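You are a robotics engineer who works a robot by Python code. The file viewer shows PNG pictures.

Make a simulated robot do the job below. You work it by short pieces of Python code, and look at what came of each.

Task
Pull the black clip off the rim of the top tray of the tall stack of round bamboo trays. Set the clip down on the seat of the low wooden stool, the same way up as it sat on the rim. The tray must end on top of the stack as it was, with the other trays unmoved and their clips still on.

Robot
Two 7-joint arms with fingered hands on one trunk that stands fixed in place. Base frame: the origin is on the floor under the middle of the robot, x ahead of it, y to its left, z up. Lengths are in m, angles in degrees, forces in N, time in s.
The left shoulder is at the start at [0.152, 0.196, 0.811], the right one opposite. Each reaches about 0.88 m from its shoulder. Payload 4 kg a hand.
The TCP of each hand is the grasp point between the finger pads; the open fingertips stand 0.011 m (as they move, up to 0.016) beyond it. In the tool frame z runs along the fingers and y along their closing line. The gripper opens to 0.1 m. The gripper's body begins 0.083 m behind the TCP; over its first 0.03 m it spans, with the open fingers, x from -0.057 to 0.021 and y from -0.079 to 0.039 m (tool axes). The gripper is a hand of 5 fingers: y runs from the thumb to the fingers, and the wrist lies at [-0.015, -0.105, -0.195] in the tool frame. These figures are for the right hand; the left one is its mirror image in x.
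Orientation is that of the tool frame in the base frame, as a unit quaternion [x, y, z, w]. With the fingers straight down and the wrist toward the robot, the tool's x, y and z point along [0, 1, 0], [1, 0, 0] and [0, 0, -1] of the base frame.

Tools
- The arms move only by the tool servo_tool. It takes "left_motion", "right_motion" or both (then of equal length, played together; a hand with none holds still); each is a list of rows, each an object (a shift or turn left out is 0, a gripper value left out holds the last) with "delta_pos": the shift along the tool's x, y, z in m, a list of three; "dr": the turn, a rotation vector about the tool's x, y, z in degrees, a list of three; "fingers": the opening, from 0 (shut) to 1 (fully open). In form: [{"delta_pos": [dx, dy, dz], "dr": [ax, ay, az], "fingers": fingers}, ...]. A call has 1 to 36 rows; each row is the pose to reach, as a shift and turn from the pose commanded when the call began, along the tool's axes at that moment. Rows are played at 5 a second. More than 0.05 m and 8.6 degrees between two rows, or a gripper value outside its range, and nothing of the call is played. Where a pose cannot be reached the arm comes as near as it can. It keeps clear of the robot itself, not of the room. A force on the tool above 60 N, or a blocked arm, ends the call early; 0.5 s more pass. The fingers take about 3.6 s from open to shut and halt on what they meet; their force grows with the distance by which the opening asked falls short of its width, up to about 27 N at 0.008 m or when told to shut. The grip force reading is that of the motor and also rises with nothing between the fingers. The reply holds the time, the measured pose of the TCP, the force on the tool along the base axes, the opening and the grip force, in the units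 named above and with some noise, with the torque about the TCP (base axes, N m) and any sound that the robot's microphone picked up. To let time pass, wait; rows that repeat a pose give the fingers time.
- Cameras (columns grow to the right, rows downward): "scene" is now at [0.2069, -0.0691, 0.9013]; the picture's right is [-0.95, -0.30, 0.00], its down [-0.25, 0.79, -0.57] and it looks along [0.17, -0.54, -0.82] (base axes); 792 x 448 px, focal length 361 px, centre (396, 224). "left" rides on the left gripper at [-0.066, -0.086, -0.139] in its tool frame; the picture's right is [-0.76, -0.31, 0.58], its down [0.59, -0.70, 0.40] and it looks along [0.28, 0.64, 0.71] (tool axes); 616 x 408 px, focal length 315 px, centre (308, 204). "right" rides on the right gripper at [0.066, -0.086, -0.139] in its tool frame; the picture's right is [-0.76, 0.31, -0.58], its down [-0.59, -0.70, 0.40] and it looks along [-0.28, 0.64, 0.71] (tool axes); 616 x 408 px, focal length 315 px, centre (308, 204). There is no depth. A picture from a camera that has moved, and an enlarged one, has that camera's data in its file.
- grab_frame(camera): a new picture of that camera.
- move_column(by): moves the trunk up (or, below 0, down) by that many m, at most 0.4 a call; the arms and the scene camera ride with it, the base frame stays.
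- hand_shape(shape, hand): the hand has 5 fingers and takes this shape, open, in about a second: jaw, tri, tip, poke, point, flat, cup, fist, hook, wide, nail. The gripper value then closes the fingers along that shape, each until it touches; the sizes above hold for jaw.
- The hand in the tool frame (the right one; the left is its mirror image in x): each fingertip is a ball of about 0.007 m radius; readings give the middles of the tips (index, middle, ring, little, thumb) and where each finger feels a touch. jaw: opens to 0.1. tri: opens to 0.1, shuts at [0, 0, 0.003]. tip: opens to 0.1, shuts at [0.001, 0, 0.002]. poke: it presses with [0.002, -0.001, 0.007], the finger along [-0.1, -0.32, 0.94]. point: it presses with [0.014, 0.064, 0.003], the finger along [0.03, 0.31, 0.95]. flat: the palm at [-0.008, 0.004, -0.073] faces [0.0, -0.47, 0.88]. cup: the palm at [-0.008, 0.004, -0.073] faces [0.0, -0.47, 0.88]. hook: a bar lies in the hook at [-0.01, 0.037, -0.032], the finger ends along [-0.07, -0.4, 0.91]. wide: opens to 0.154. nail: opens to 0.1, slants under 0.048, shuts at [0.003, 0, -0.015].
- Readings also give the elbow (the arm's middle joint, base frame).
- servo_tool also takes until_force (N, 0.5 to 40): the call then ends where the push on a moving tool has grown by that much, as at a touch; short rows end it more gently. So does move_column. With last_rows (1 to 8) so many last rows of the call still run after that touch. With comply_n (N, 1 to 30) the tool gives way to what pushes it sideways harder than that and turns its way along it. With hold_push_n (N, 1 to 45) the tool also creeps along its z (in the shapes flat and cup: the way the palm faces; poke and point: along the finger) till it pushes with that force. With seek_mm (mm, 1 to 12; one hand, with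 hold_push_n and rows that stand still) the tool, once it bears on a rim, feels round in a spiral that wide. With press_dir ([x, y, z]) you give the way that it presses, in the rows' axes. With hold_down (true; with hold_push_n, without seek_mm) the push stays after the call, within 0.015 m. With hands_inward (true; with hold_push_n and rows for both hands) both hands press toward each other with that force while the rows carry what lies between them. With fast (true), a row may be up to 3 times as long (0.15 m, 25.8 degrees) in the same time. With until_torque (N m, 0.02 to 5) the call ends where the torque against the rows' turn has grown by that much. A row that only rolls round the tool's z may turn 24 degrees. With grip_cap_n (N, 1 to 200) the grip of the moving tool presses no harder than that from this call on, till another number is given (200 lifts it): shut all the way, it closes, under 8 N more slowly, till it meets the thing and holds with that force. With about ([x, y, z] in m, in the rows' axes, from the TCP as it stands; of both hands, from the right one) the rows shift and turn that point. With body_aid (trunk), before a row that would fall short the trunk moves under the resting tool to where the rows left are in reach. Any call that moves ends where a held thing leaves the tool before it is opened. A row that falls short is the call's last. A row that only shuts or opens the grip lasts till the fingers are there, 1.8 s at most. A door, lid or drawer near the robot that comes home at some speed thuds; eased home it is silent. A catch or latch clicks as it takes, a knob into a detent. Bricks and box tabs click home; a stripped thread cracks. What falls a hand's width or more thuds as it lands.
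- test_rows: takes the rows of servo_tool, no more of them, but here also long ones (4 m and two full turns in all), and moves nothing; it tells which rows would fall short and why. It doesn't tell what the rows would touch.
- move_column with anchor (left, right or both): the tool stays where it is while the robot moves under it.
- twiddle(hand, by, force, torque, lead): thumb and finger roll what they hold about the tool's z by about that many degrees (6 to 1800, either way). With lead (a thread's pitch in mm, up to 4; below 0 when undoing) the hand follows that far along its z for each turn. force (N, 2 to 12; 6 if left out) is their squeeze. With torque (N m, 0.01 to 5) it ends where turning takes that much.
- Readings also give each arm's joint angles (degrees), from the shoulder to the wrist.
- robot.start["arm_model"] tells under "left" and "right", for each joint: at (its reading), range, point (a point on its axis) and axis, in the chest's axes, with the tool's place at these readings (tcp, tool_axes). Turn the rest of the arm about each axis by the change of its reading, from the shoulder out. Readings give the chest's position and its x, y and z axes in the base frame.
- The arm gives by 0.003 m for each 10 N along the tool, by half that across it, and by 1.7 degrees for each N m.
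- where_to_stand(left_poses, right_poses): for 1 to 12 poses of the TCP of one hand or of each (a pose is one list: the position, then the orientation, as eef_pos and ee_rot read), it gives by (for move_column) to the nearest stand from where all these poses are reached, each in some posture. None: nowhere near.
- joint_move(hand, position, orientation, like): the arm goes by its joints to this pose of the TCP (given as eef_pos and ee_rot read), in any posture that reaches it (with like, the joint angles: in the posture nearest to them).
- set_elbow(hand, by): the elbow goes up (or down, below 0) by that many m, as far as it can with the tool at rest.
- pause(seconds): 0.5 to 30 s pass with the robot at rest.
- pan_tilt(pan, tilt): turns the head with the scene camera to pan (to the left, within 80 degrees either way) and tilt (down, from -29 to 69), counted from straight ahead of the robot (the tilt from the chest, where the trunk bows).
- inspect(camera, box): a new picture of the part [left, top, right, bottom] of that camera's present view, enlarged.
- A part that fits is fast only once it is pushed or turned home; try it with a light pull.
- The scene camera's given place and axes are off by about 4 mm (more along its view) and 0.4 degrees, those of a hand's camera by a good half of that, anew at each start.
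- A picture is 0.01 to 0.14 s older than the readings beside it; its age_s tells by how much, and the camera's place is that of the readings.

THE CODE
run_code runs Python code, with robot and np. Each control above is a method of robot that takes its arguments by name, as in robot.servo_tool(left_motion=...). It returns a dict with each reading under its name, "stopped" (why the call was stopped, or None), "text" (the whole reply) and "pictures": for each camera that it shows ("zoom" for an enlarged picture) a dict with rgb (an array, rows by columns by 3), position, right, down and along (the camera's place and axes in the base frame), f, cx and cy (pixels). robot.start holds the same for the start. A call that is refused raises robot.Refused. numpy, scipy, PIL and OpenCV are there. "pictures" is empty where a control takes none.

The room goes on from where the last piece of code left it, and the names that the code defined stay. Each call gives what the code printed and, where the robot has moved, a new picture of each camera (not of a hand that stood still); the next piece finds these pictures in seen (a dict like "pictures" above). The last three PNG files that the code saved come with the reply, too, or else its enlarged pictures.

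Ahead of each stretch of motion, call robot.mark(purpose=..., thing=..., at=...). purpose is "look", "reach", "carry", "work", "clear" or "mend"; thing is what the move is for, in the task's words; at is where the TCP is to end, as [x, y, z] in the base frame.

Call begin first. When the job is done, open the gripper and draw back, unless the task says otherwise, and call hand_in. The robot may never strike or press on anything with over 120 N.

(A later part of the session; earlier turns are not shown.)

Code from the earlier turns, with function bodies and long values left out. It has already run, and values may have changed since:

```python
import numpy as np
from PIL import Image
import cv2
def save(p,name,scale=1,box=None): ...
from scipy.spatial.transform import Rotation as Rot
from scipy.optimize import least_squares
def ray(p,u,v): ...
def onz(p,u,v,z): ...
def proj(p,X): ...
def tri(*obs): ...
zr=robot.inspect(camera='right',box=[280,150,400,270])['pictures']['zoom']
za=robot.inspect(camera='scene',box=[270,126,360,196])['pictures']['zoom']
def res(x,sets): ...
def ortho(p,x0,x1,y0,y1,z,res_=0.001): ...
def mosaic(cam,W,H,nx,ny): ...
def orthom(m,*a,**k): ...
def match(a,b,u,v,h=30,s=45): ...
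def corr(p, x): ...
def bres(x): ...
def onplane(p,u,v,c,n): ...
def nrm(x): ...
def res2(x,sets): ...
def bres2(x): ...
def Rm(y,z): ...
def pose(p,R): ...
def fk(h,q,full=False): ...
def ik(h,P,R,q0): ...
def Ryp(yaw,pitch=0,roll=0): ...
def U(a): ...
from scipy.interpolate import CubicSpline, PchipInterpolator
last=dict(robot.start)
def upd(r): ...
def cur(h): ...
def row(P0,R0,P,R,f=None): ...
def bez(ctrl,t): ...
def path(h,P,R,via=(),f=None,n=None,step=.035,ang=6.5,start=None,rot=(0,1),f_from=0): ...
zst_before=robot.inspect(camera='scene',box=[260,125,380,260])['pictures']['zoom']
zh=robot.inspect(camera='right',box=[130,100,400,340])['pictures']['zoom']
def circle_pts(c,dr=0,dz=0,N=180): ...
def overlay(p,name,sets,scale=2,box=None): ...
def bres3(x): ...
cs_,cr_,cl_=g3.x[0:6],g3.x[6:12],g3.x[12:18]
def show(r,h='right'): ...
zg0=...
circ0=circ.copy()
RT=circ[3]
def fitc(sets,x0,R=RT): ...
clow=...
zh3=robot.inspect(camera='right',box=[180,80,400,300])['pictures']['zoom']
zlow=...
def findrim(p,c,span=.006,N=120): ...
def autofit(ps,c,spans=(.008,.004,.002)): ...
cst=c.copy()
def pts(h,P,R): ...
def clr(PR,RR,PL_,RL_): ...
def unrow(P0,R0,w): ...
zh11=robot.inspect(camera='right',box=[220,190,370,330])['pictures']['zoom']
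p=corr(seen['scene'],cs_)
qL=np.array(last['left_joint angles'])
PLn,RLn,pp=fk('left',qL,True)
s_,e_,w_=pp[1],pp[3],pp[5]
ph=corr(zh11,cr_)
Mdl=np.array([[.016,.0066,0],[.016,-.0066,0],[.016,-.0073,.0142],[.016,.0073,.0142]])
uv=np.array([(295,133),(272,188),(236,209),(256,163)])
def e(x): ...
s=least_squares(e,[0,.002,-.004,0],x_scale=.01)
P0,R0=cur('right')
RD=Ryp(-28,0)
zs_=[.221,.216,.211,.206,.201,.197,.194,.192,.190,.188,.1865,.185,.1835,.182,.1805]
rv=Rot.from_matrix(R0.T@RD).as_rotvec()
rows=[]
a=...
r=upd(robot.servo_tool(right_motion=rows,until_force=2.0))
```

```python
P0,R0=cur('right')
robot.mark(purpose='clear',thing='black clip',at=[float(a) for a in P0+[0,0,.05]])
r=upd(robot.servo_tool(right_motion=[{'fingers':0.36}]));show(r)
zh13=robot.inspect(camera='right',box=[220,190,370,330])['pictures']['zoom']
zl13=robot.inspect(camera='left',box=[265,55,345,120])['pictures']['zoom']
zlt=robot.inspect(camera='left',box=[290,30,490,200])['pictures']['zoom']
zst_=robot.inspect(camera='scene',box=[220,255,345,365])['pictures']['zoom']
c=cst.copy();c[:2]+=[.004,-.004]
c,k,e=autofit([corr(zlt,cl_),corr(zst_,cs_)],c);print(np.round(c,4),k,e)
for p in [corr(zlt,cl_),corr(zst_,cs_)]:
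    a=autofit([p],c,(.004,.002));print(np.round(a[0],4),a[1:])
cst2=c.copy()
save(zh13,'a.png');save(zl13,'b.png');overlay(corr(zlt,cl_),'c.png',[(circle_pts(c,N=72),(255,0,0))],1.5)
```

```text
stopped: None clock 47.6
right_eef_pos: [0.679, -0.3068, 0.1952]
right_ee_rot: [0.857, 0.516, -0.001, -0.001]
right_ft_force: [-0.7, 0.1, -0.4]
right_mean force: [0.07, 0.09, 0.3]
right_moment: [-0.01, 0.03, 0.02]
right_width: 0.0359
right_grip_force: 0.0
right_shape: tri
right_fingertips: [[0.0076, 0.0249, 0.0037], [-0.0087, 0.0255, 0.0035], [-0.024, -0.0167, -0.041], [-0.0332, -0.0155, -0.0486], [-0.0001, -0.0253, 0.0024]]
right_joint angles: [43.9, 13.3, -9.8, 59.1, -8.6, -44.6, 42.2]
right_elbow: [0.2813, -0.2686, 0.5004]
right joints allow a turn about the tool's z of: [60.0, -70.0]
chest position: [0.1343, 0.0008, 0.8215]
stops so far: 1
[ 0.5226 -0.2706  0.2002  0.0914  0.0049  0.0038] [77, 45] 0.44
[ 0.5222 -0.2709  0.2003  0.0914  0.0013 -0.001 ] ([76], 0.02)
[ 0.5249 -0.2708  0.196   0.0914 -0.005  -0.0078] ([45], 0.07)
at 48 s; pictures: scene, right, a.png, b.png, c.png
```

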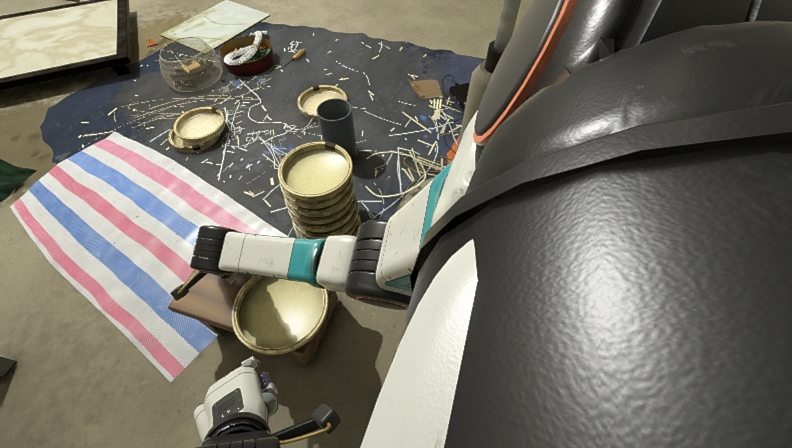

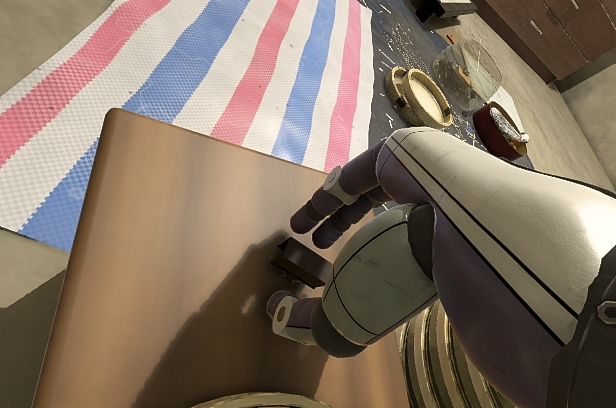

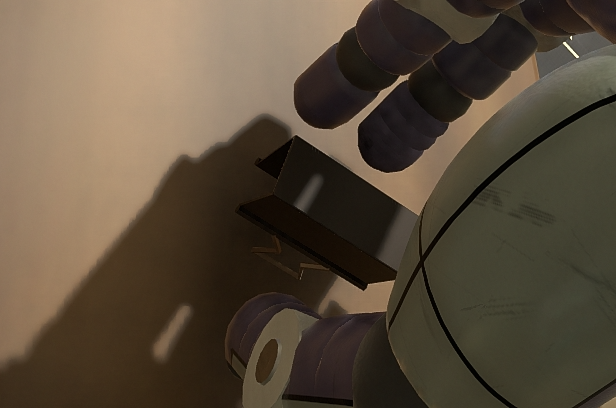

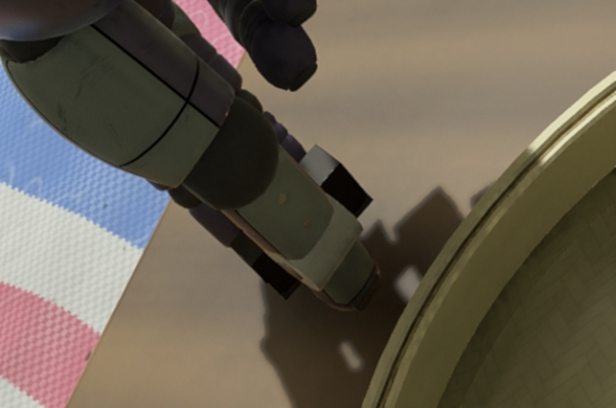

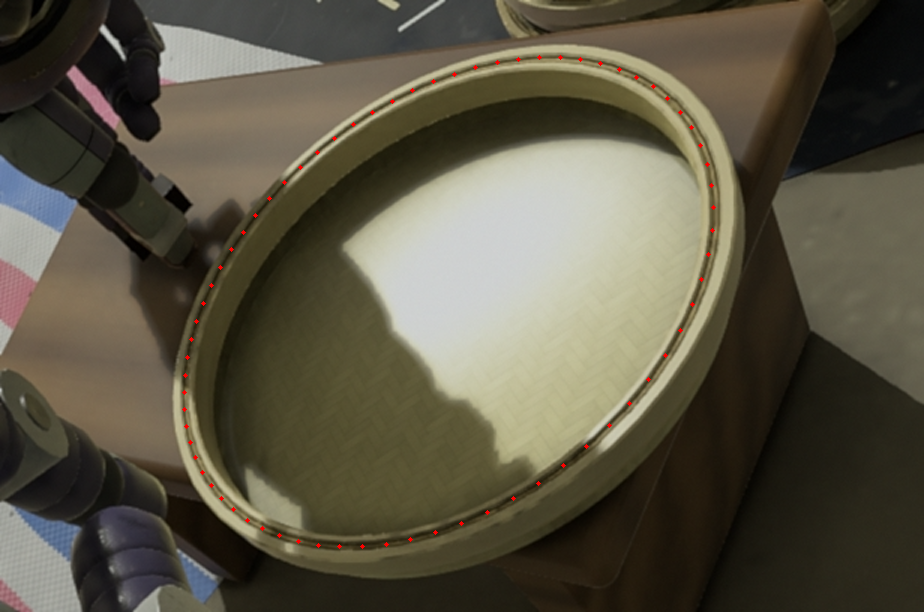

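```python
def path2(h,ways,R,times,rot=(0,1),f=None):
    # smooth path through waypoints at given row numbers
    P0,R0=cur(h);T=np.r_[0,times];W=np.array([P0]+list(ways))
    from scipy.interpolate import CubicHermiteSpline
    D=PchipInterpolator(T,W).derivative()(T);D[0]=0;D[-1]=0
    sp=CubicHermiteSpline(T,W,D);rv=Rot.from_matrix(R0.T@R).as_rotvec();rows=[]
    for i in range(1,int(T[-1])+1):
        a=np.clip((i-rot[0])/(rot[1]-rot[0]),0,1);a=a*a*(3-2*a)
        rows.append(row(P0,R0,sp(i),R0@Rot.from_rotvec(rv*a).as_matrix(),f))
    return rows
P0,R0=cur('right');PL0,RL0=cur('left')
G2=np.r_[cst2[:2],.1962]+.0922*U(186.5);RG2=Ryp(6.5,8)
rows=path2('right',[P0+[0,0,.035],np.array([.555,-.305,.255]),G2+[0,0,.034],G2],RG2,[3,9,15,19],rot=(3,15))
print(G2,robot.test_rows(right_motion=rows)['text'])
for a in rows:
    P,R=unrow(P0,R0,a);print(np.round(P,3),round(clr(P,R,PL0,RL0),3))
```

```text
[ 0.43098578 -0.28102652  0.1962    ] every row is in reach
right fingertips at the last pose, as now bent (base frame): [[0.455, -0.27, 0.196], [0.458, -0.286, 0.196], [0.411, -0.307, 0.234], [0.412, -0.316, 0.243], [0.406, -0.283, 0.19]]
[ 0.679 -0.307  0.203] 0.14
[ 0.679 -0.307  0.218] 0.145
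[ 0.679 -0.307  0.23 ] 0.149
[ 0.673 -0.307  0.237] 0.147
[ 0.656 -0.307  0.242] 0.133
[ 0.633 -0.306  0.247] 0.11
[ 0.606 -0.306  0.251] 0.087
[ 0.579 -0.306  0.254] 0.067
[ 0.555 -0.305  0.255] 0.058
[ 0.531 -0.303  0.254] 0.058
[ 0.504 -0.298  0.251] 0.068
[ 0.477 -0.293  0.247] 0.085
[ 0.454 -0.287  0.242] 0.104
[ 0.437 -0.283  0.236] 0.116
[ 0.431 -0.281  0.23 ] 0.116
[ 0.431 -0.281  0.222] 0.117
[ 0.431 -0.281  0.21 ] 0.121
[ 0.431 -0.281  0.2  ] 0.124
[ 0.431 -0.281  0.196] 0.126
at 48 s; pictures: scene
```

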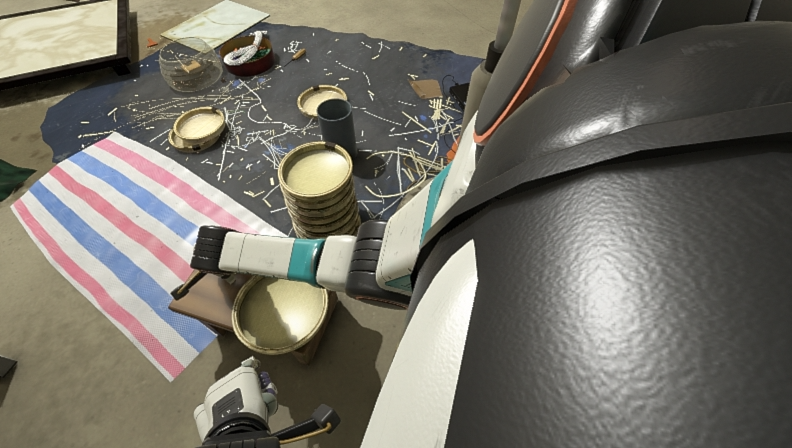

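```python
robot.mark(purpose='reach',thing='rim of the top tray',at=[float(a) for a in G2])
r=upd(robot.servo_tool(right_motion=rows));show(r)
zh14=robot.inspect(camera='right',box=[160,75,420,335])['pictures']['zoom']
zl14=robot.inspect(camera='left',box=[265,55,345,120])['pictures']['zoom']
P0,R0=cur('right')
c,k,e=autofit([corr(zh14,cr_)],cst2,(.004,.002));print(np.round(c,4),k,e, 'radial',np.linalg.norm((c[:3]-P0)[:2]),'depth',c[2]-P0[2],R0.T@(c[:3]-P0))
```

```text
stopped: None clock 51.7
right_eef_pos: [0.4311, -0.28, 0.1958]
right_ee_rot: [0.663, 0.745, 0.053, 0.047]
right_ft_force: [-0.1, 0.2, 0.6]
right_moment: [0.02, 0.01, -0.02]
right_width: 0.0359
right_grip_force: 0.1
right_shape: tri
right_fingertips: [[0.0076, 0.0249, 0.0037], [-0.0087, 0.0255, 0.0035], [-0.024, -0.0167, -0.041], [-0.0332, -0.0155, -0.0486], [-0.0001, -0.0253, 0.0024]]
right_joint angles: [-2.0, 32.1, -11.5, 98.7, 3.9, -20.0, 25.4]
right_elbow: [0.0383, -0.3748, 0.5396]
right joints allow a turn about the tool's z of: [40.0, -290.0]
chest position: [0.1346, 0.0008, 0.8209]
stops so far: 1
[ 5.233e-01 -2.693e-01  2.001e-01  9.140e-02 -3.500e-03  1.000e-04] [50] 0.07 radial 0.09282780931617603 depth 0.004276593708126053 [-9.17016360e-05  9.25002710e-02  8.88723167e-03]
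at 52 s; pictures: scene, right, 145_zoom.png, 146_zoom.png
```

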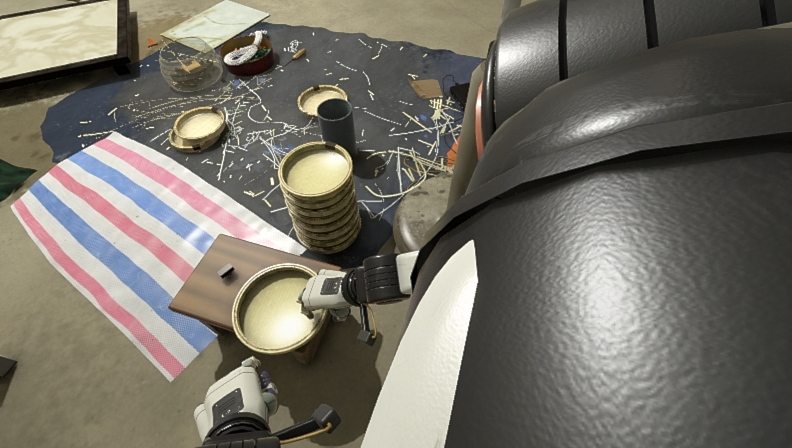

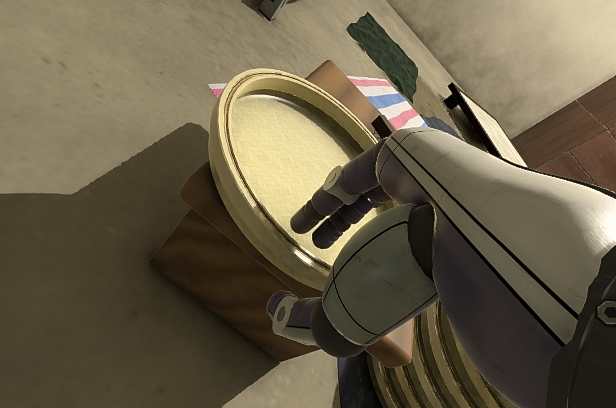

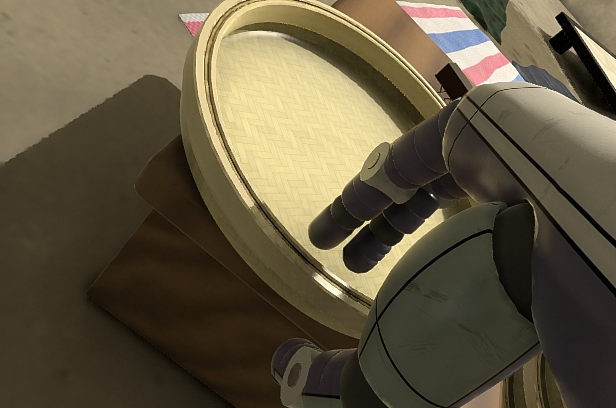

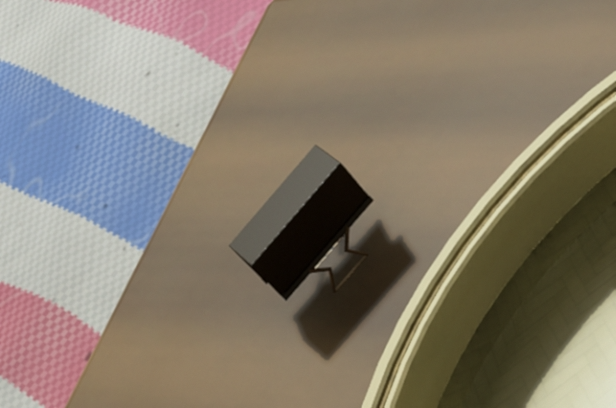

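```python
cpre=c.copy()
r=upd(robot.servo_tool(right_motion=[{'fingers':0.0}],grip_cap_n=200));show(r)
def traypose(c,left=True,sbox=None):
    ps=[corr(robot.inspect(camera='right',box=[160,55,420,315])['pictures']['zoom'],cr_)]
    if left: ps.append(corr(robot.inspect(camera='left',box=[280,10,500,210])['pictures']['zoom'],cl_))
    ps.append(corr(robot.inspect(camera='scene',box=sbox or [215,245,350,370])['pictures']['zoom'],cs_))
    c,k,e=autofit(ps,c,(.012,.008,.004,.002));print(np.round(c,4),k,e)
    for i,p in enumerate(ps):
        a=autofit([p],c,(.004,.002));print('  ',np.round(a[0],4),a[1:])
        overlay(p,'abc'[i]+'.png',[(circle_pts(c,N=72),(255,0,0))],1.5)
    P0,R0=cur('right');print('centre in tool',np.round(R0.T@(c[:3]-P0),4),np.round(R0.T@nrm(c),3))
    return c,ps
c,ps=traypose(cpre)
```

```text
stopped: None clock 54.0
right_eef_pos: [0.4311, -0.2801, 0.196]
right_ee_rot: [0.663, 0.745, 0.052, 0.047]
right_ft_force: [-0.9, -0.4, -0.1]
right_mean force: [0.04, -0.01, 0.13]
right_moment: [-0.05, 0.01, 0.0]
right_width: 0.0042
right_grip_force: 26.8
right_shape: tri
right_fingertips: [[0.0083, 0.011, 0.0036], [-0.0089, 0.0077, 0.0033], [-0.0243, -0.0201, -0.0472], [-0.0322, -0.0166, -0.0559], [0.002, -0.007, 0.0015]]
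right_touch: [[0.0098, 0.0073, 0.002], [-0.0078, 0.0036, 0.0041], -, -, [0.0009, -0.0032, 0.0033]]
right_joint angles: [-2.0, 32.1, -11.5, 98.8, 3.9, -20.1, 25.4]
right_elbow: [0.0383, -0.3748, 0.5396]
right joints allow a turn about the tool's z of: [40.0, -290.0]
chest position: [0.1346, 0.0008, 0.8209]
stops so far: 1
[ 0.5206 -0.2926  0.2015  0.0914  0.0046 -0.0071] [53, 84, 92] 0.34
   [ 0.5189 -0.2925  0.2022  0.0914  0.0037 -0.007 ] ([53], 0.04)
   [ 0.521  -0.2938  0.2005  0.0914  0.0029 -0.0045] ([84], 0.02)
   [ 5.231e-01 -2.934e-01  1.973e-01  9.140e-02  1.000e-04 -1.100e-03] ([92], 0.03)
centre in tool [-0.0228  0.0874  0.0068] [-0.009  0.144 -0.99 ]
at 54 s; pictures: scene, right, a.png, b.png, c.png
```

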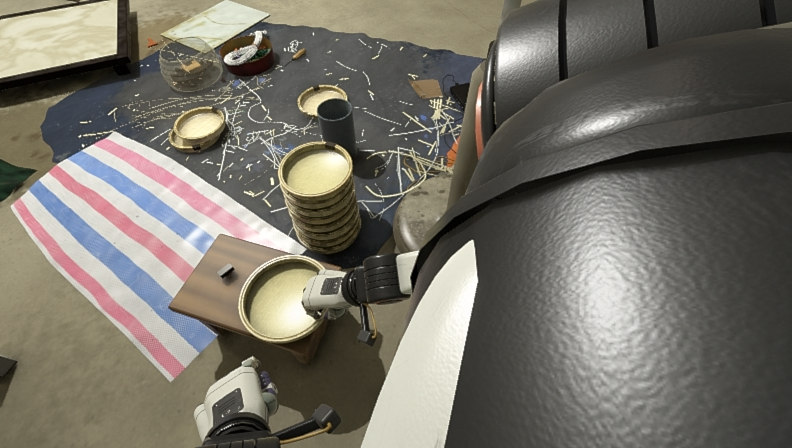

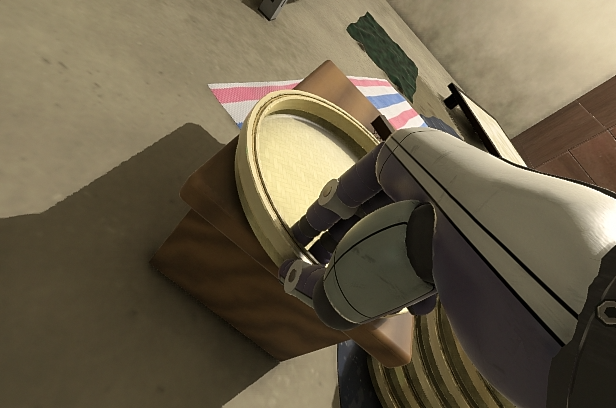

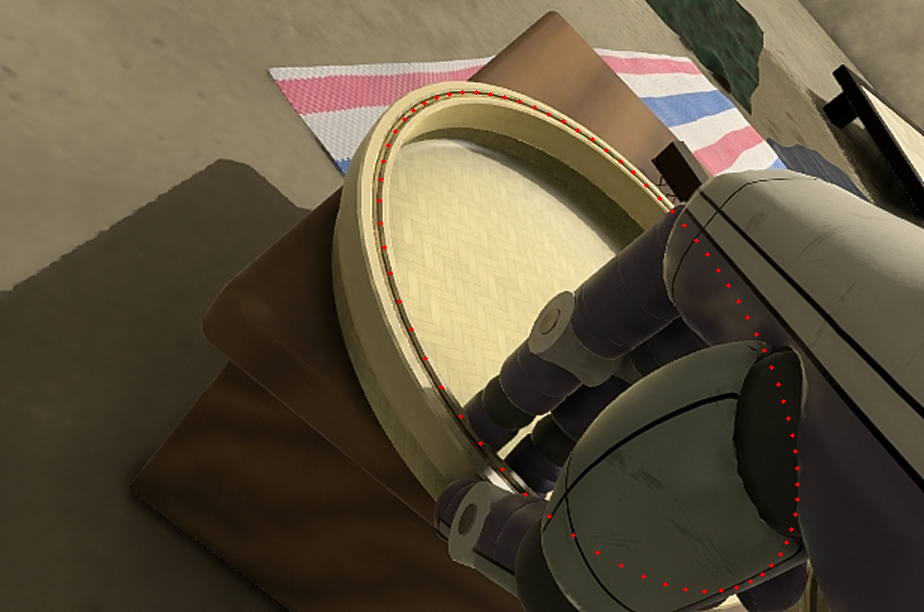

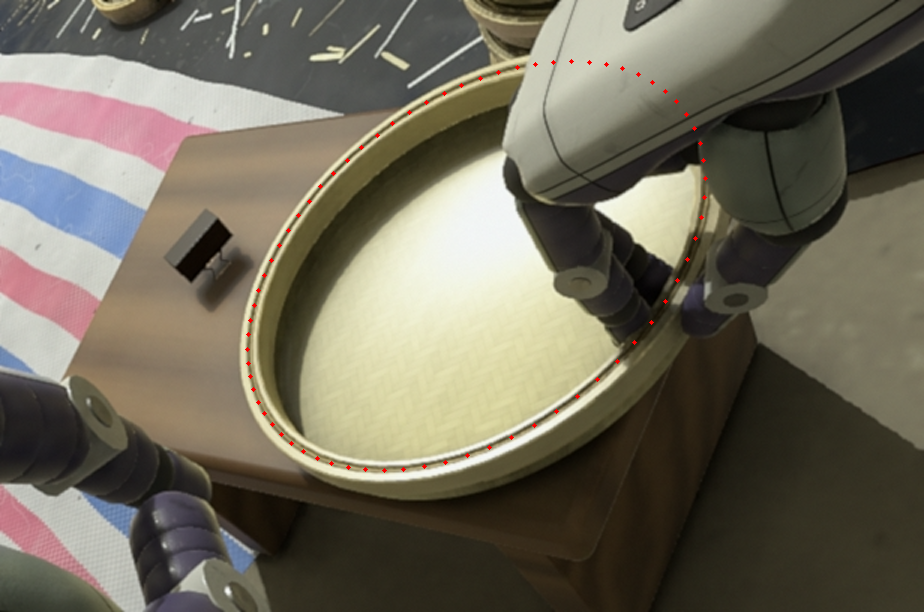

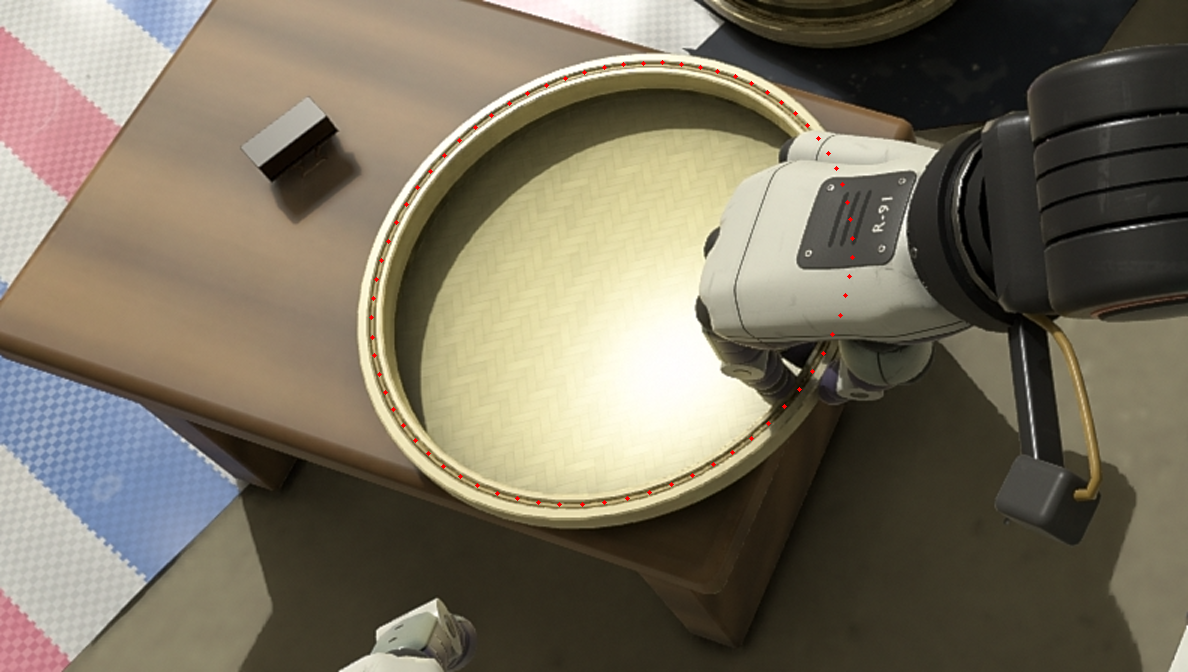

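```python
P0,R0=cur('right')
RH=Ryp(-37,10);PH=np.array([.548,-.576,.258])
rows=path2('right',[P0+[0,-.002,.04],np.array([.475,-.42,.283]),PH+[-.004,.008,.014],PH],RH,[4,11,18,20],rot=(3,19))
t=robot.test_rows(right_motion=rows);print(t['text'])
print(min(clr(*unrow(P0,R0,a),PL0,RL0) for a in rows))
robot.mark(purpose='carry',thing='top tray, back onto the stack',at=[.548,-.576,.231])
if t['text'].startswith('every row'):
    r=upd(robot.servo_tool(right_motion=rows));show(r)
    P0,R0=cur('right')
    best=None
    ph=corr(robot.inspect(camera='right',box=[160,55,420,315])['pictures']['zoom'],cr_)
    psn=corr(robot.inspect(camera='scene',box=[260,112,370,212])['pictures']['zoom'],cs_)
    for a in (-16,-12,-8,-4,0):
        c=np.r_[P0+.091*U(-37+a)+[0,0,.003],RT,0.01,-0.01]
        c,k,e=autofit([ph,psn],c,(.006,.004,.002));print(a,np.round(c,4),k,e)
        if best is None or sum(k)>best[0]: best=(sum(k),c)
    c=best[1]
    overlay(ph,'a.png',[(circle_pts(c,N=72),(255,0,0))],1.5);overlay(psn,'b.png',[(circle_pts(c,N=72),(255,0,0))],1.5)
```

```text
every row is in reach
right fingertips at the last pose, as now bent (base frame): [[0.561, -0.577, 0.257], [0.548, -0.589, 0.256], [0.511, -0.58, 0.301], [0.506, -0.586, 0.31], [0.543, -0.571, 0.255]]
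0.11511102286121752
stopped: None clock 58.6
right_eef_pos: [0.5469, -0.5776, 0.2573]
right_ee_rot: [0.892, 0.443, 0.042, 0.078]
right_ft_force: [0.5, 0.0, -0.3]
right_moment: [0.01, -0.01, 0.0]
right_width: 0.0005
right_grip_force: 27.1
right_shape: tri
right_fingertips: [[0.0089, 0.0101, 0.0028], [-0.0094, 0.0071, 0.0039], [-0.0239, -0.0193, -0.0532], [-0.032, -0.0169, -0.0624], [-0.0002, -0.0082, 0.0026]]
right_touch: [[0.0102, 0.0054, 0.002], [-0.0081, 0.0028, 0.0036], -, -, [0.0005, -0.0038, 0.0029]]
right_joint angles: [19.0, 36.1, 8.7, 74.1, 10.7, -32.6, 38.1]
right_elbow: [0.149, -0.4017, 0.5377]
right joints allow a turn about the tool's z of: [120.0, -30.0]
chest position: [0.1342, 0.0007, 0.8219]
stops so far: 1
-16 [ 0.6042 -0.6412  0.27    0.0914 -0.0479  0.0274] [58, 76] 0.2
-12 [ 0.6042 -0.6413  0.27    0.0914 -0.048   0.0273] [59, 76] 0.21
-8 [ 0.6042 -0.6412  0.27    0.0914 -0.048   0.0273] [59, 76] 0.21
-4 [ 0.6043 -0.6413  0.27    0.0914 -0.0484  0.0271] [58, 76] 0.21
0 [ 0.6043 -0.6413  0.27    0.0914 -0.0482  0.0275] [59, 76] 0.24
at 59 s; pictures: scene, right, a.png, b.png
```

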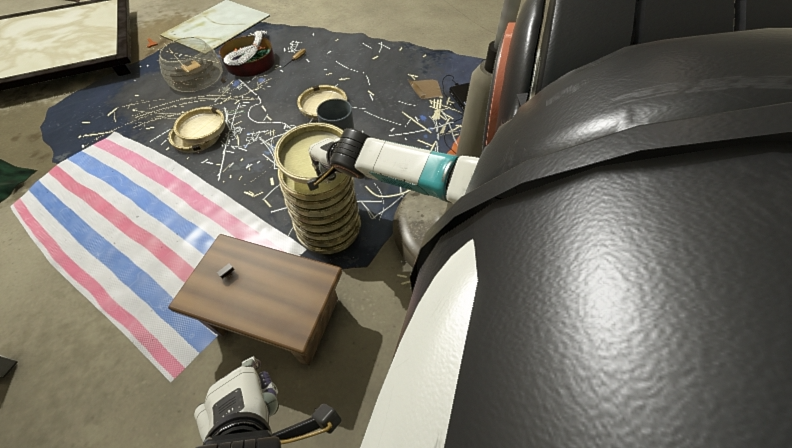

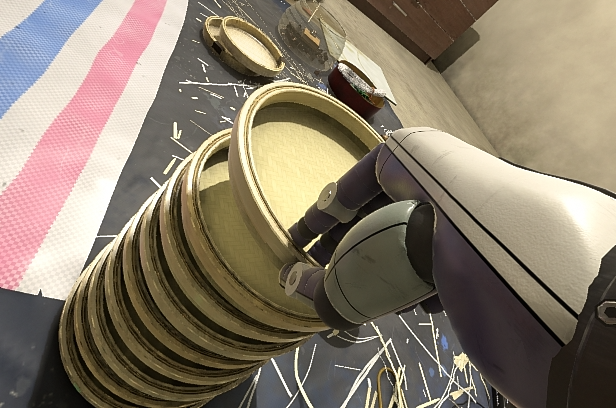

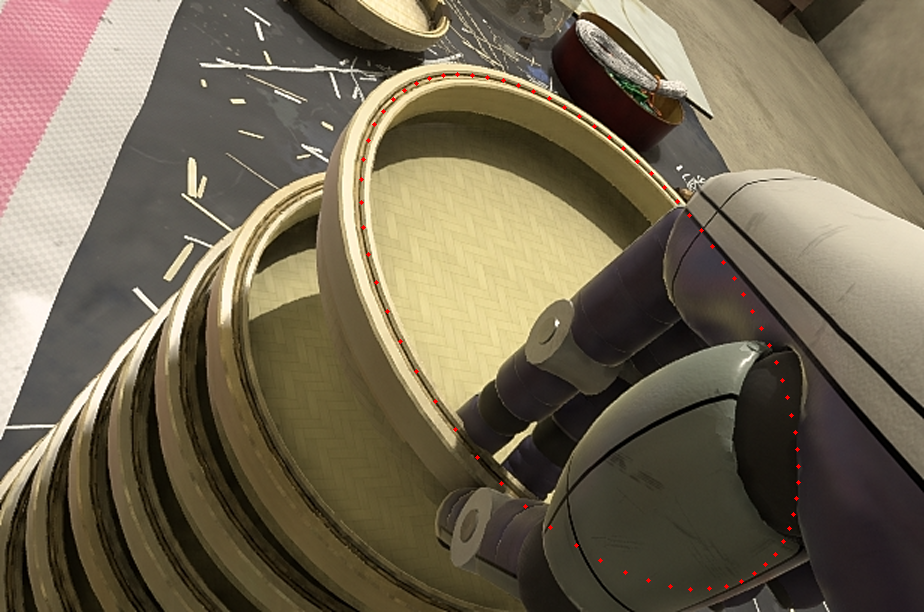

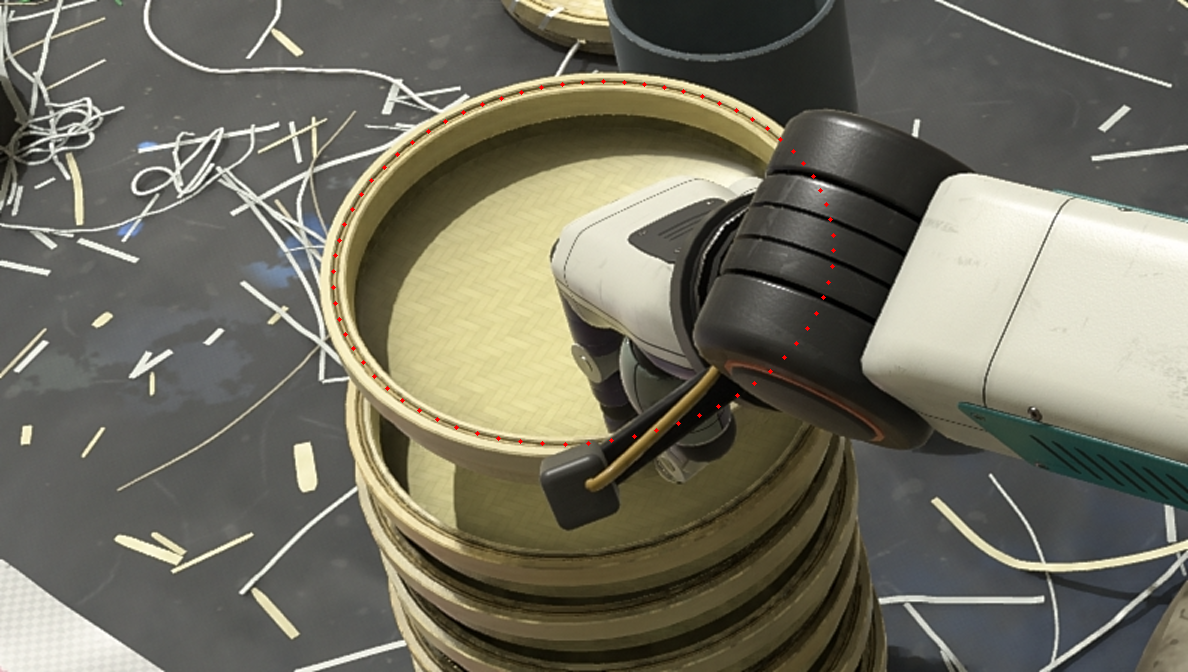

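```python
for nm,p in (('zh',corr(zh,cr_)),('zg0',corr(zg0,cr_)),('za',corr(za,cs_)),('zr',corr(zr,cr_))):
    a=autofit([p],circ0,(.004,.003,.002));print(nm,np.round(a[0],4),a[1:])
corig,k,e=autofit([corr(zh,cr_),corr(zg0,cr_)],circ0,(.004,.003,.002));print('orig',np.round(corig,4),k,e)
print('orig+scene',autofit([corr(zh,cr_),corr(zg0,cr_),corr(za,cs_)],circ0,(.004,.003,.002)))
cnow,k,e=autofit([ph],c,(.004,.003,.002));print('now',np.round(cnow,4),k,e,np.round(R0.T@(cnow[:3]-P0),4))
print('now scene',autofit([psn],c,(.004,.002)))
print('lower',autofit([corr(zlow,cs_),corr(zh3,cr_)],clow,(.004,.003,.002)),autofit([corr(zlow,cs_)],clow,(.004,.003,.002)))
```

```text
zh [ 0.6147 -0.642   0.2352  0.0914  0.0043  0.0261] ([69], 0.03)
zg0 [ 0.6161 -0.6415  0.234   0.0914  0.005   0.0309] ([36], 0.16)
za [ 0.6163 -0.6444  0.2325  0.0914  0.0057  0.0263] ([113], 0.07)
zr [ 0.617  -0.6421  0.2336  0.0914  0.0035  0.0275] ([51], 0.04)
orig [ 0.6175 -0.6442  0.2316  0.0914 -0.0037  0.0401] [72, 37] 0.2
orig+scene (array([ 0.61501171, -0.64227476,  0.23470988,  0.09135742,  0.00598494,
        0.02428248]), [69, 35, 113], 0.25)
now [ 0.6077 -0.6431  0.268   0.0914 -0.0489  0.0363] [58] 0.03 [-0.0155  0.0885  0.0049]
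now scene (array([ 0.60791911, -0.64588914,  0.26488774,  0.09135742, -0.04961087,
        0.03568523]), [76], 0.08)
lower (array([ 0.60961572, -0.63353804,  0.21217579,  0.09135742,  0.00914954,
        0.00980071]), [113, 36], 0.39) (array([ 0.61304478, -0.63911361,  0.20557124,  0.09135742,  0.00335405,
        0.02070262]), [113], 0.06)
at 59 s; pictures: none, as the robot has not moved
```

```python
P0,R0=cur('right')
n0=nrm(cnow);n1=nrm(np.array([0,0,0,0,.005,.026]))
Rz=Rot.from_euler('z',3,degrees=True).as_matrix();n0z=Rz@n0
ax=np.cross(n0z,n1);Q=Rot.from_rotvec(ax).as_matrix()@Rz
Ct=cnow[:3]+[.0076,.0013,-.0326]
PT=Ct+Q@(P0-cnow[:3]);RTg=Q@R0;print(PT,Rot.from_matrix(RTg).as_quat())
rv=Rot.from_matrix(R0.T@RTg).as_rotvec();h0=P0[2]-PT[2]
rows=[]
for hgt,a in [(h0-.003,.25),(h0-.007,.55),(h0-.011,.85),(h0-.015,1),(.008,1),(.005,1),(.003,1),(.001,1),(-.001,1),(-.003,1),(-.005,1),(-.007,1),(-.009,1)]:
    rows.append(row(P0,R0,np.r_[P0[:2]*(1-a)+PT[:2]*a,PT[2]+hgt],R0@Rot.from_rotvec(rv*a).as_matrix()))
robot.mark(purpose='carry',thing='top tray, back onto the stack',at=[float(a) for a in PT])
r=upd(robot.servo_tool(right_motion=rows,until_force=2.0));show(r)
def checktop(c0=circ0):
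    ph=corr(robot.inspect(camera='right',box=[140,65,420,335])['pictures']['zoom'],cr_)
    psn=corr(robot.inspect(camera='scene',box=[260,118,370,212])['pictures']['zoom'],cs_)
    for nm,p,fn in (('hand',ph,'a.png'),('scene',psn,'b.png')):
        a=autofit([p],c0,(.006,.004,.002));print(nm,np.round(a[0],4),a[1:])
        overlay(p,fn,[(circle_pts(np.array([.6147,-.642,.2352,RT,.0043,.0261]),N=72),(255,0,0))],1.5)
checktop()
```

```text
[ 0.55076293 -0.5794077   0.22875319] [0.88172073 0.46738469 0.02129088 0.06055413]
stopped: stopped in row 12 (right hand): the force on the tool changed by as much as was asked; the commanded pose now lies on the row's line, as far along as the tool got clock 61.5
right_eef_pos: [0.5501, -0.579, 0.2263]
right_ee_rot: [0.883, 0.465, 0.016, 0.062]
right_ft_force: [0.4, 0.1, -0.1]
right_moment: [-0.01, -0.02, -0.01]
right_width: 0.0001
right_grip_force: 27.2
right_shape: tri
right_fingertips: [[0.0085, 0.0092, 0.0028], [-0.0084, 0.0057, 0.0037], [-0.0239, -0.0193, -0.0532], [-0.032, -0.0169, -0.0624], [0.0003, -0.0088, 0.0026]]
right_touch: [[0.009, 0.0037, 0.0032], [-0.0082, 0.0023, 0.0025], -, -, [0.0006, -0.0051, 0.0031]]
right_joint angles: [23.9, 37.2, 3.1, 65.0, 14.5, -29.3, 33.6]
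right_elbow: [0.1714, -0.405, 0.5393]
right joints allow a turn about the tool's z of: [100.0, -20.0]
chest position: [0.1343, 0.0008, 0.8219]
heard: snap, snap
stops so far: 1
stopped in row 12 (right hand): the force on the tool changed by as much as was asked; the commanded pose now lies on the row's line, as far along as the tool got
hand [ 0.4782 -0.5365  0.3963  0.0914  0.7984  0.3121] ([3], 0.0)
scene [ 0.6141 -0.6431  0.239   0.0914 -0.0642  0.1128] ([75], 0.02)
at 61 s; pictures: scene, right, a.png, b.png
```

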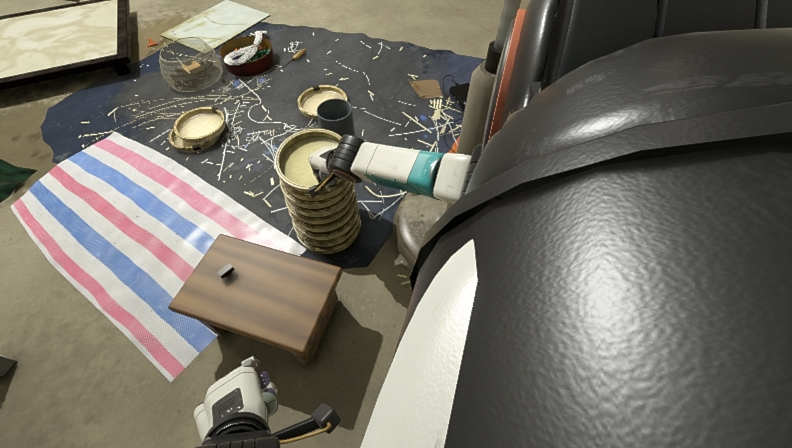

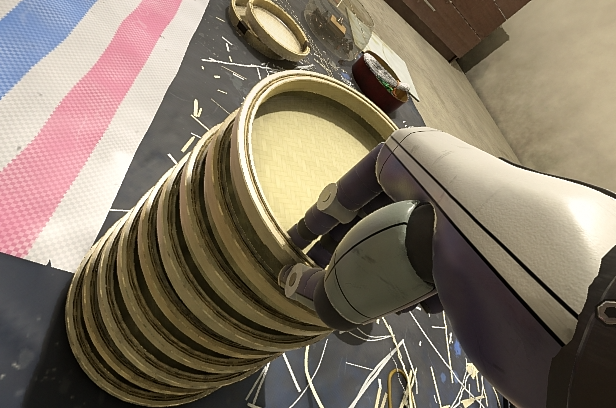

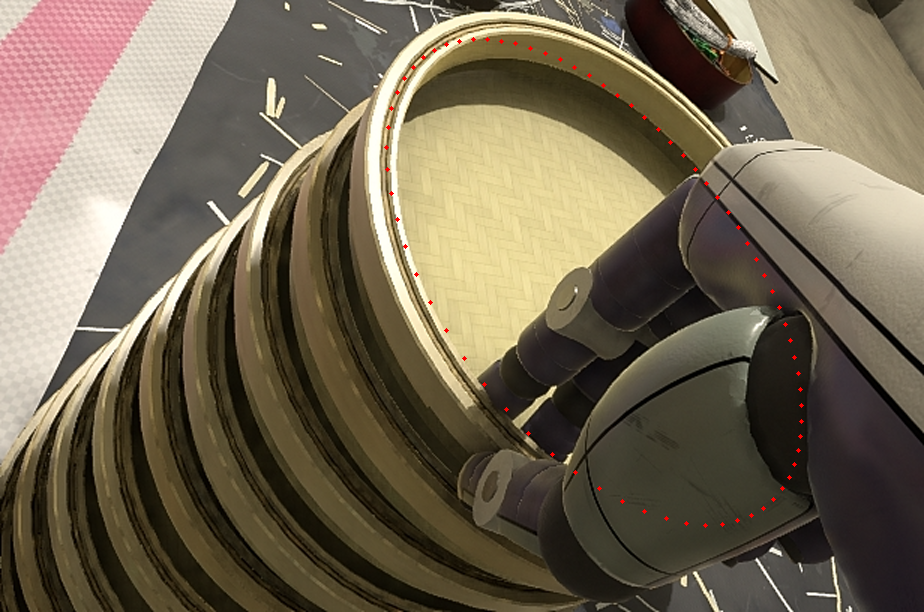

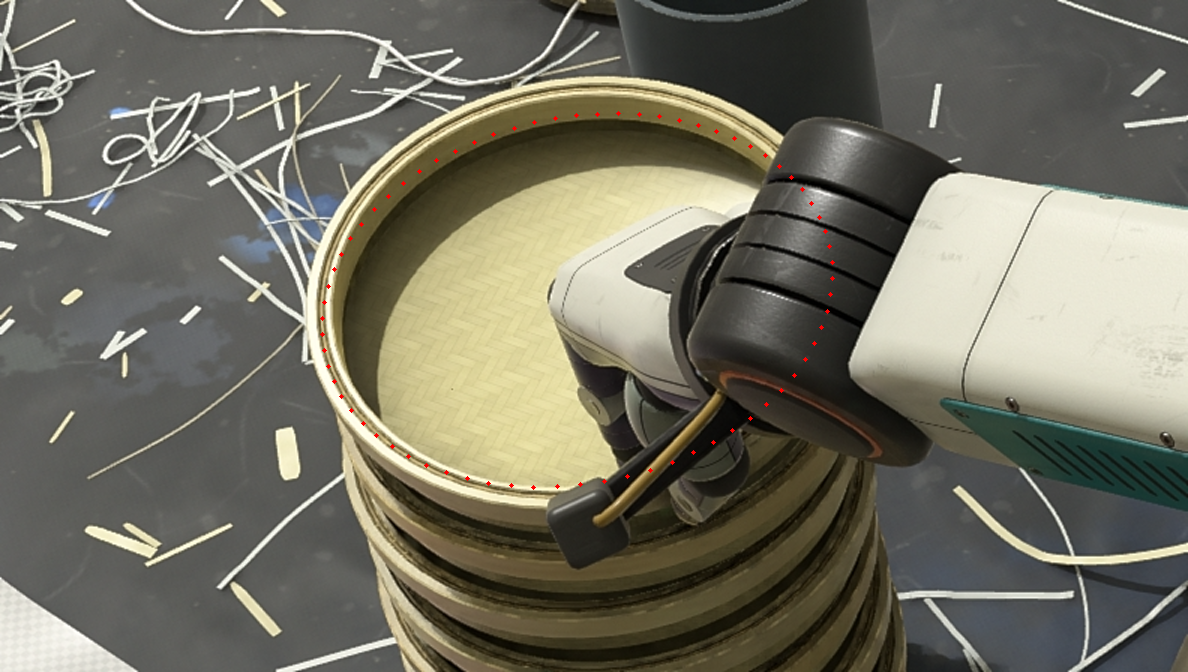

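```python
zst_now=robot.inspect(camera='scene',box=[260,125,380,260])['pictures']['zoom']
A=np.asarray(zst_before['rgb'],np.uint8)[:,220:580];B=np.asarray(zst_now['rgb'],np.uint8)[:,220:580]
Image.fromarray(cv2.resize(np.hstack([A,B]),None,fx=2,fy=2,interpolation=cv2.INTER_CUBIC)).save('a.png')
zq=robot.inspect(camera='right',box=[230,190,370,330])['pictures']['zoom']
im=np.clip((np.asarray(zq['rgb'],float)/255)**.65*255,0,255).astype(np.uint8);Image.fromarray(cv2.resize(im,None,fx=1.8,fy=1.8)).save('b.png')
zw=robot.inspect(camera='scene',box=[150,20,400,170])['pictures']['zoom'];save(zw,'c.png',1.5)
ph=corr(robot.inspect(camera='right',box=[140,55,420,335])['pictures']['zoom'],cr_)
ct,k,e=autofit([ph],np.array([.613,-.641,.2415,RT,-.064,.113]),(.004,.003,.002));print(np.round(ct,4),k,e)
```

```text
[ 0.6121 -0.6403  0.2428  0.0914 -0.0638  0.112 ] [58] 0.02
at 61 s; pictures: a.png, b.png, c.png
```

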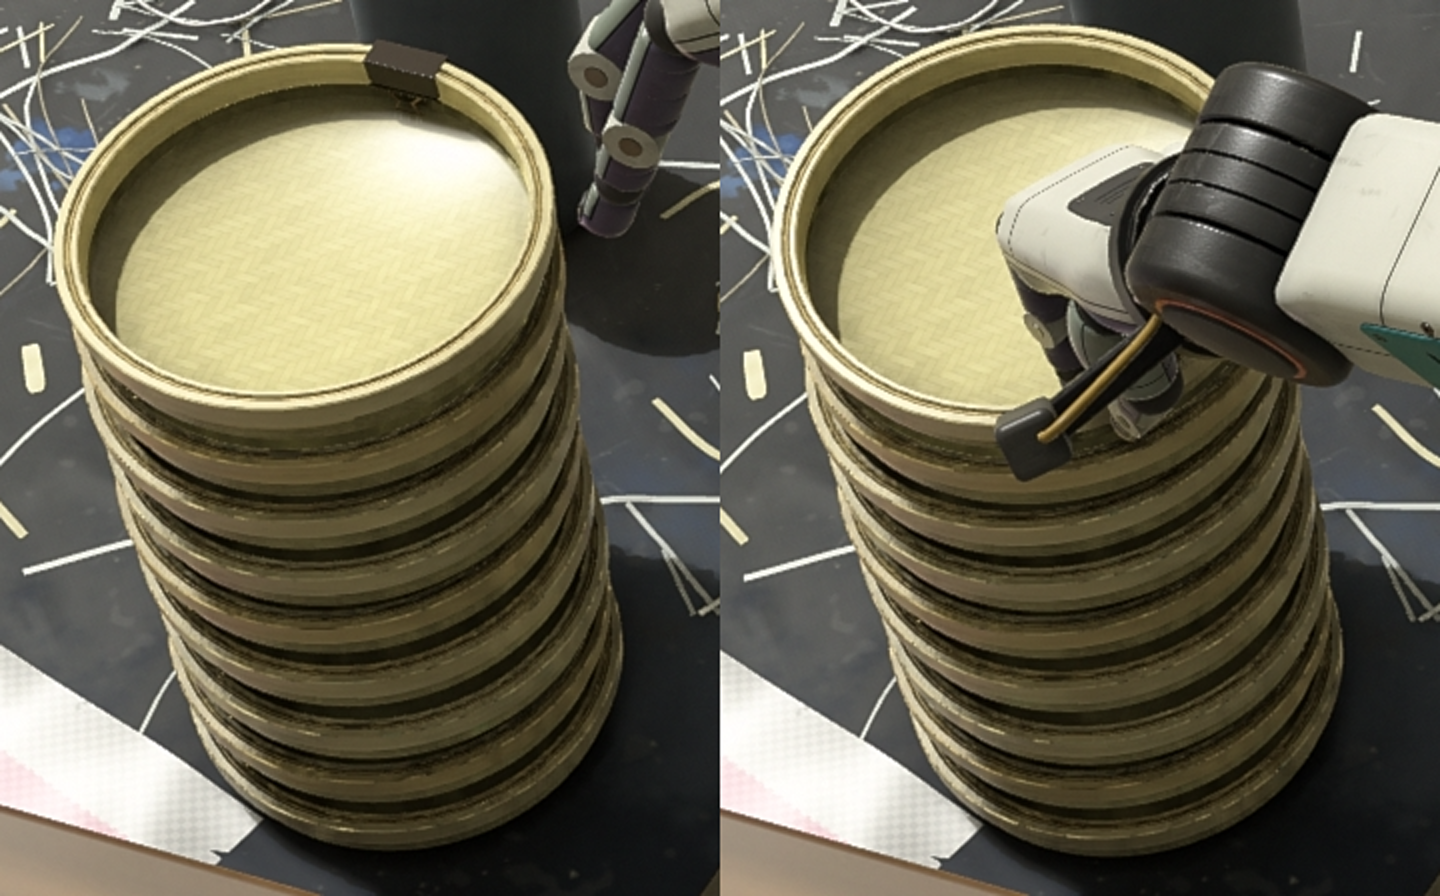

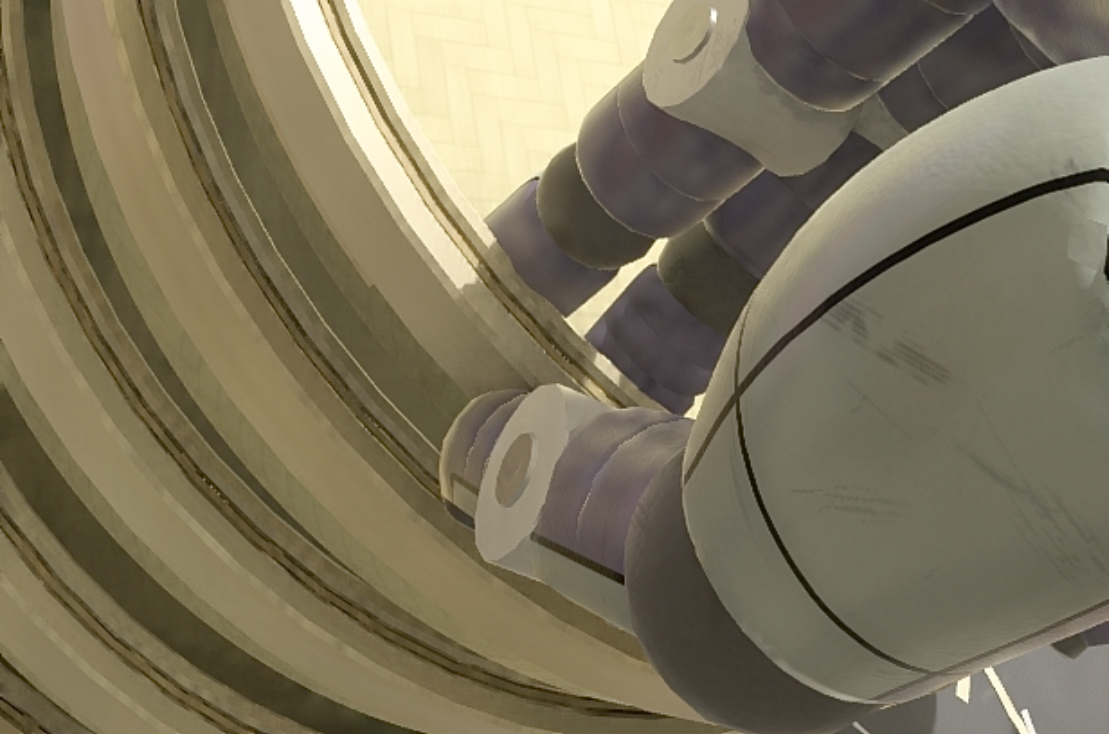

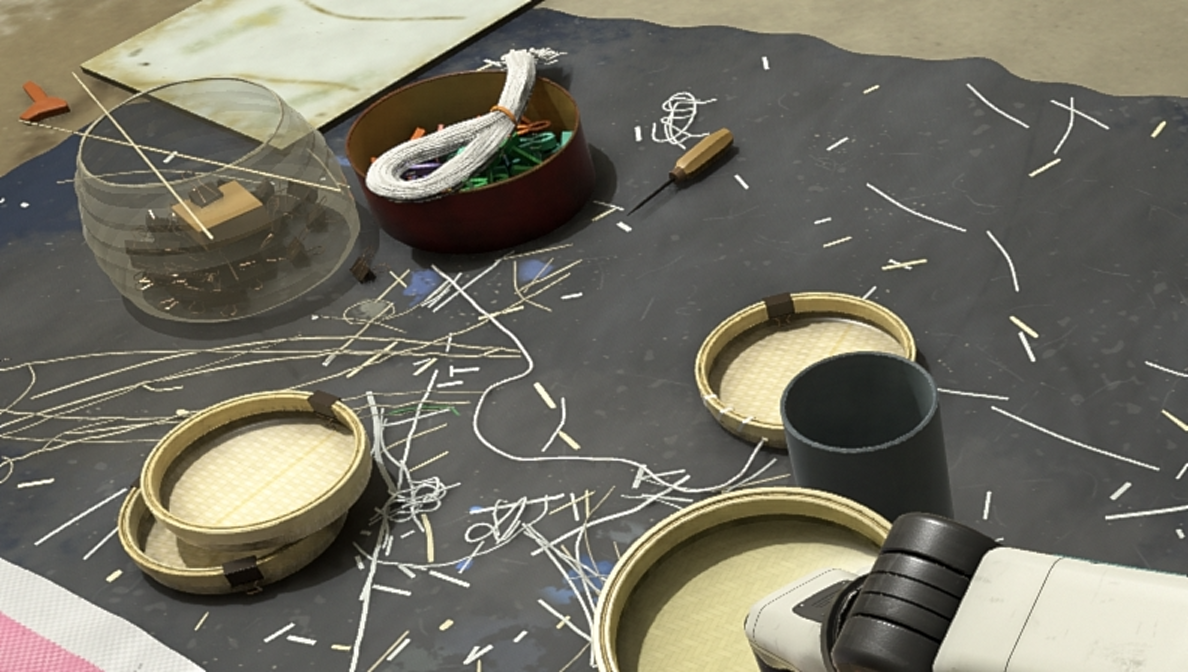

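```python
P0,R0=cur('right')
ax=np.cross(nrm(ct),n1);Q=Rot.from_rotvec(ax).as_matrix()
Ct=np.array([.6147,-.642,.2354]);PT=Ct+Q@(P0-ct[:3]);RTg=Q@R0;print(P0,PT,np.degrees(np.linalg.norm(ax)))
rows=path('right',PT,RTg,n=5)
r=upd(robot.servo_tool(right_motion=rows,until_force=5));show(r)
ph=corr(robot.inspect(camera='right',box=[140,55,420,335])['pictures']['zoom'],cr_)
c2,k,e=autofit([ph],np.array([.6145,-.642,.236,RT,0,.03]),(.006,.003,.002));print(np.round(c2,4),k,e)
if not r['stopped'] and k[0]>30 and np.linalg.norm(c2[:3]-Ct)<.005:
    robot.mark(purpose='clear',thing='top tray',at=[.46,-.5,.38])
    r=upd(robot.servo_tool(right_motion=[{'fingers':0.34}]));show(r)
checktop()
```

```text
[ 0.5501 -0.579   0.2263] [ 0.55207717 -0.57955041  0.22839804] 6.255965834544834
stopped: None clock 62.8
right_eef_pos: [0.5541, -0.5798, 0.2289]
right_ee_rot: [0.885, 0.465, 0.009, 0.009]
right_ft_force: [-1.3, -0.4, 0.3]
right_moment: [-0.01, 0.01, 0.01]
right_width: 0.0001
right_grip_force: 27.0
right_shape: tri
right_fingertips: [[0.0085, 0.0092, 0.0028], [-0.0084, 0.0057, 0.0037], [-0.0239, -0.0193, -0.0532], [-0.032, -0.0169, -0.0624], [0.0003, -0.0088, 0.0026]]
right_touch: [[0.0097, 0.0038, 0.0028], [-0.0079, 0.0019, 0.0029], -, -, [0.0004, -0.0047, 0.003]]
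right_joint angles: [27.1, 41.1, -1.5, 62.3, 26.4, -33.1, 28.8]
right_elbow: [0.1867, -0.4216, 0.5544]
right joints allow a turn about the tool's z of: [90.0, -10.0]
chest position: [0.1342, 0.0008, 0.8219]
stops so far: 1
[ 0.6162 -0.6397  0.2367  0.0914 -0.0114  0.0343] [58] 0.08
stopped: None clock 65.3
right_eef_pos: [0.5517, -0.5789, 0.2289]
right_ee_rot: [0.885, 0.466, 0.01, 0.005]
right_ft_force: [0.4, 0.0, 0.3]
right_mean force: [0.14, -0.09, 0.01]
right_moment: [-0.01, -0.01, 0.0]
right_width: 0.0348
right_grip_force: 0.0
right_shape: tri
right_fingertips: [[0.0094, 0.0239, 0.0036], [-0.0095, 0.0244, 0.0046], [-0.0238, -0.0156, -0.0409], [-0.0345, -0.0163, -0.049], [0.0, -0.0245, 0.0031]]
right_joint angles: [27.2, 41.4, -1.7, 62.2, 27.5, -33.3, 28.2]
right_elbow: [0.1841, -0.4222, 0.5532]
right joints allow a turn about the tool's z of: [90.0, -10.0]
chest position: [0.1341, 0.0007, 0.8219]
stops so far: 1
hand [ 0.618  -0.6417  0.237   0.0914  0.0028  0.0288] ([59], 0.02)
scene [ 0.6177 -0.6449  0.2325  0.0914  0.0054  0.0283] ([77], 0.09)
at 65 s; pictures: scene, right, a.png, b.png
```

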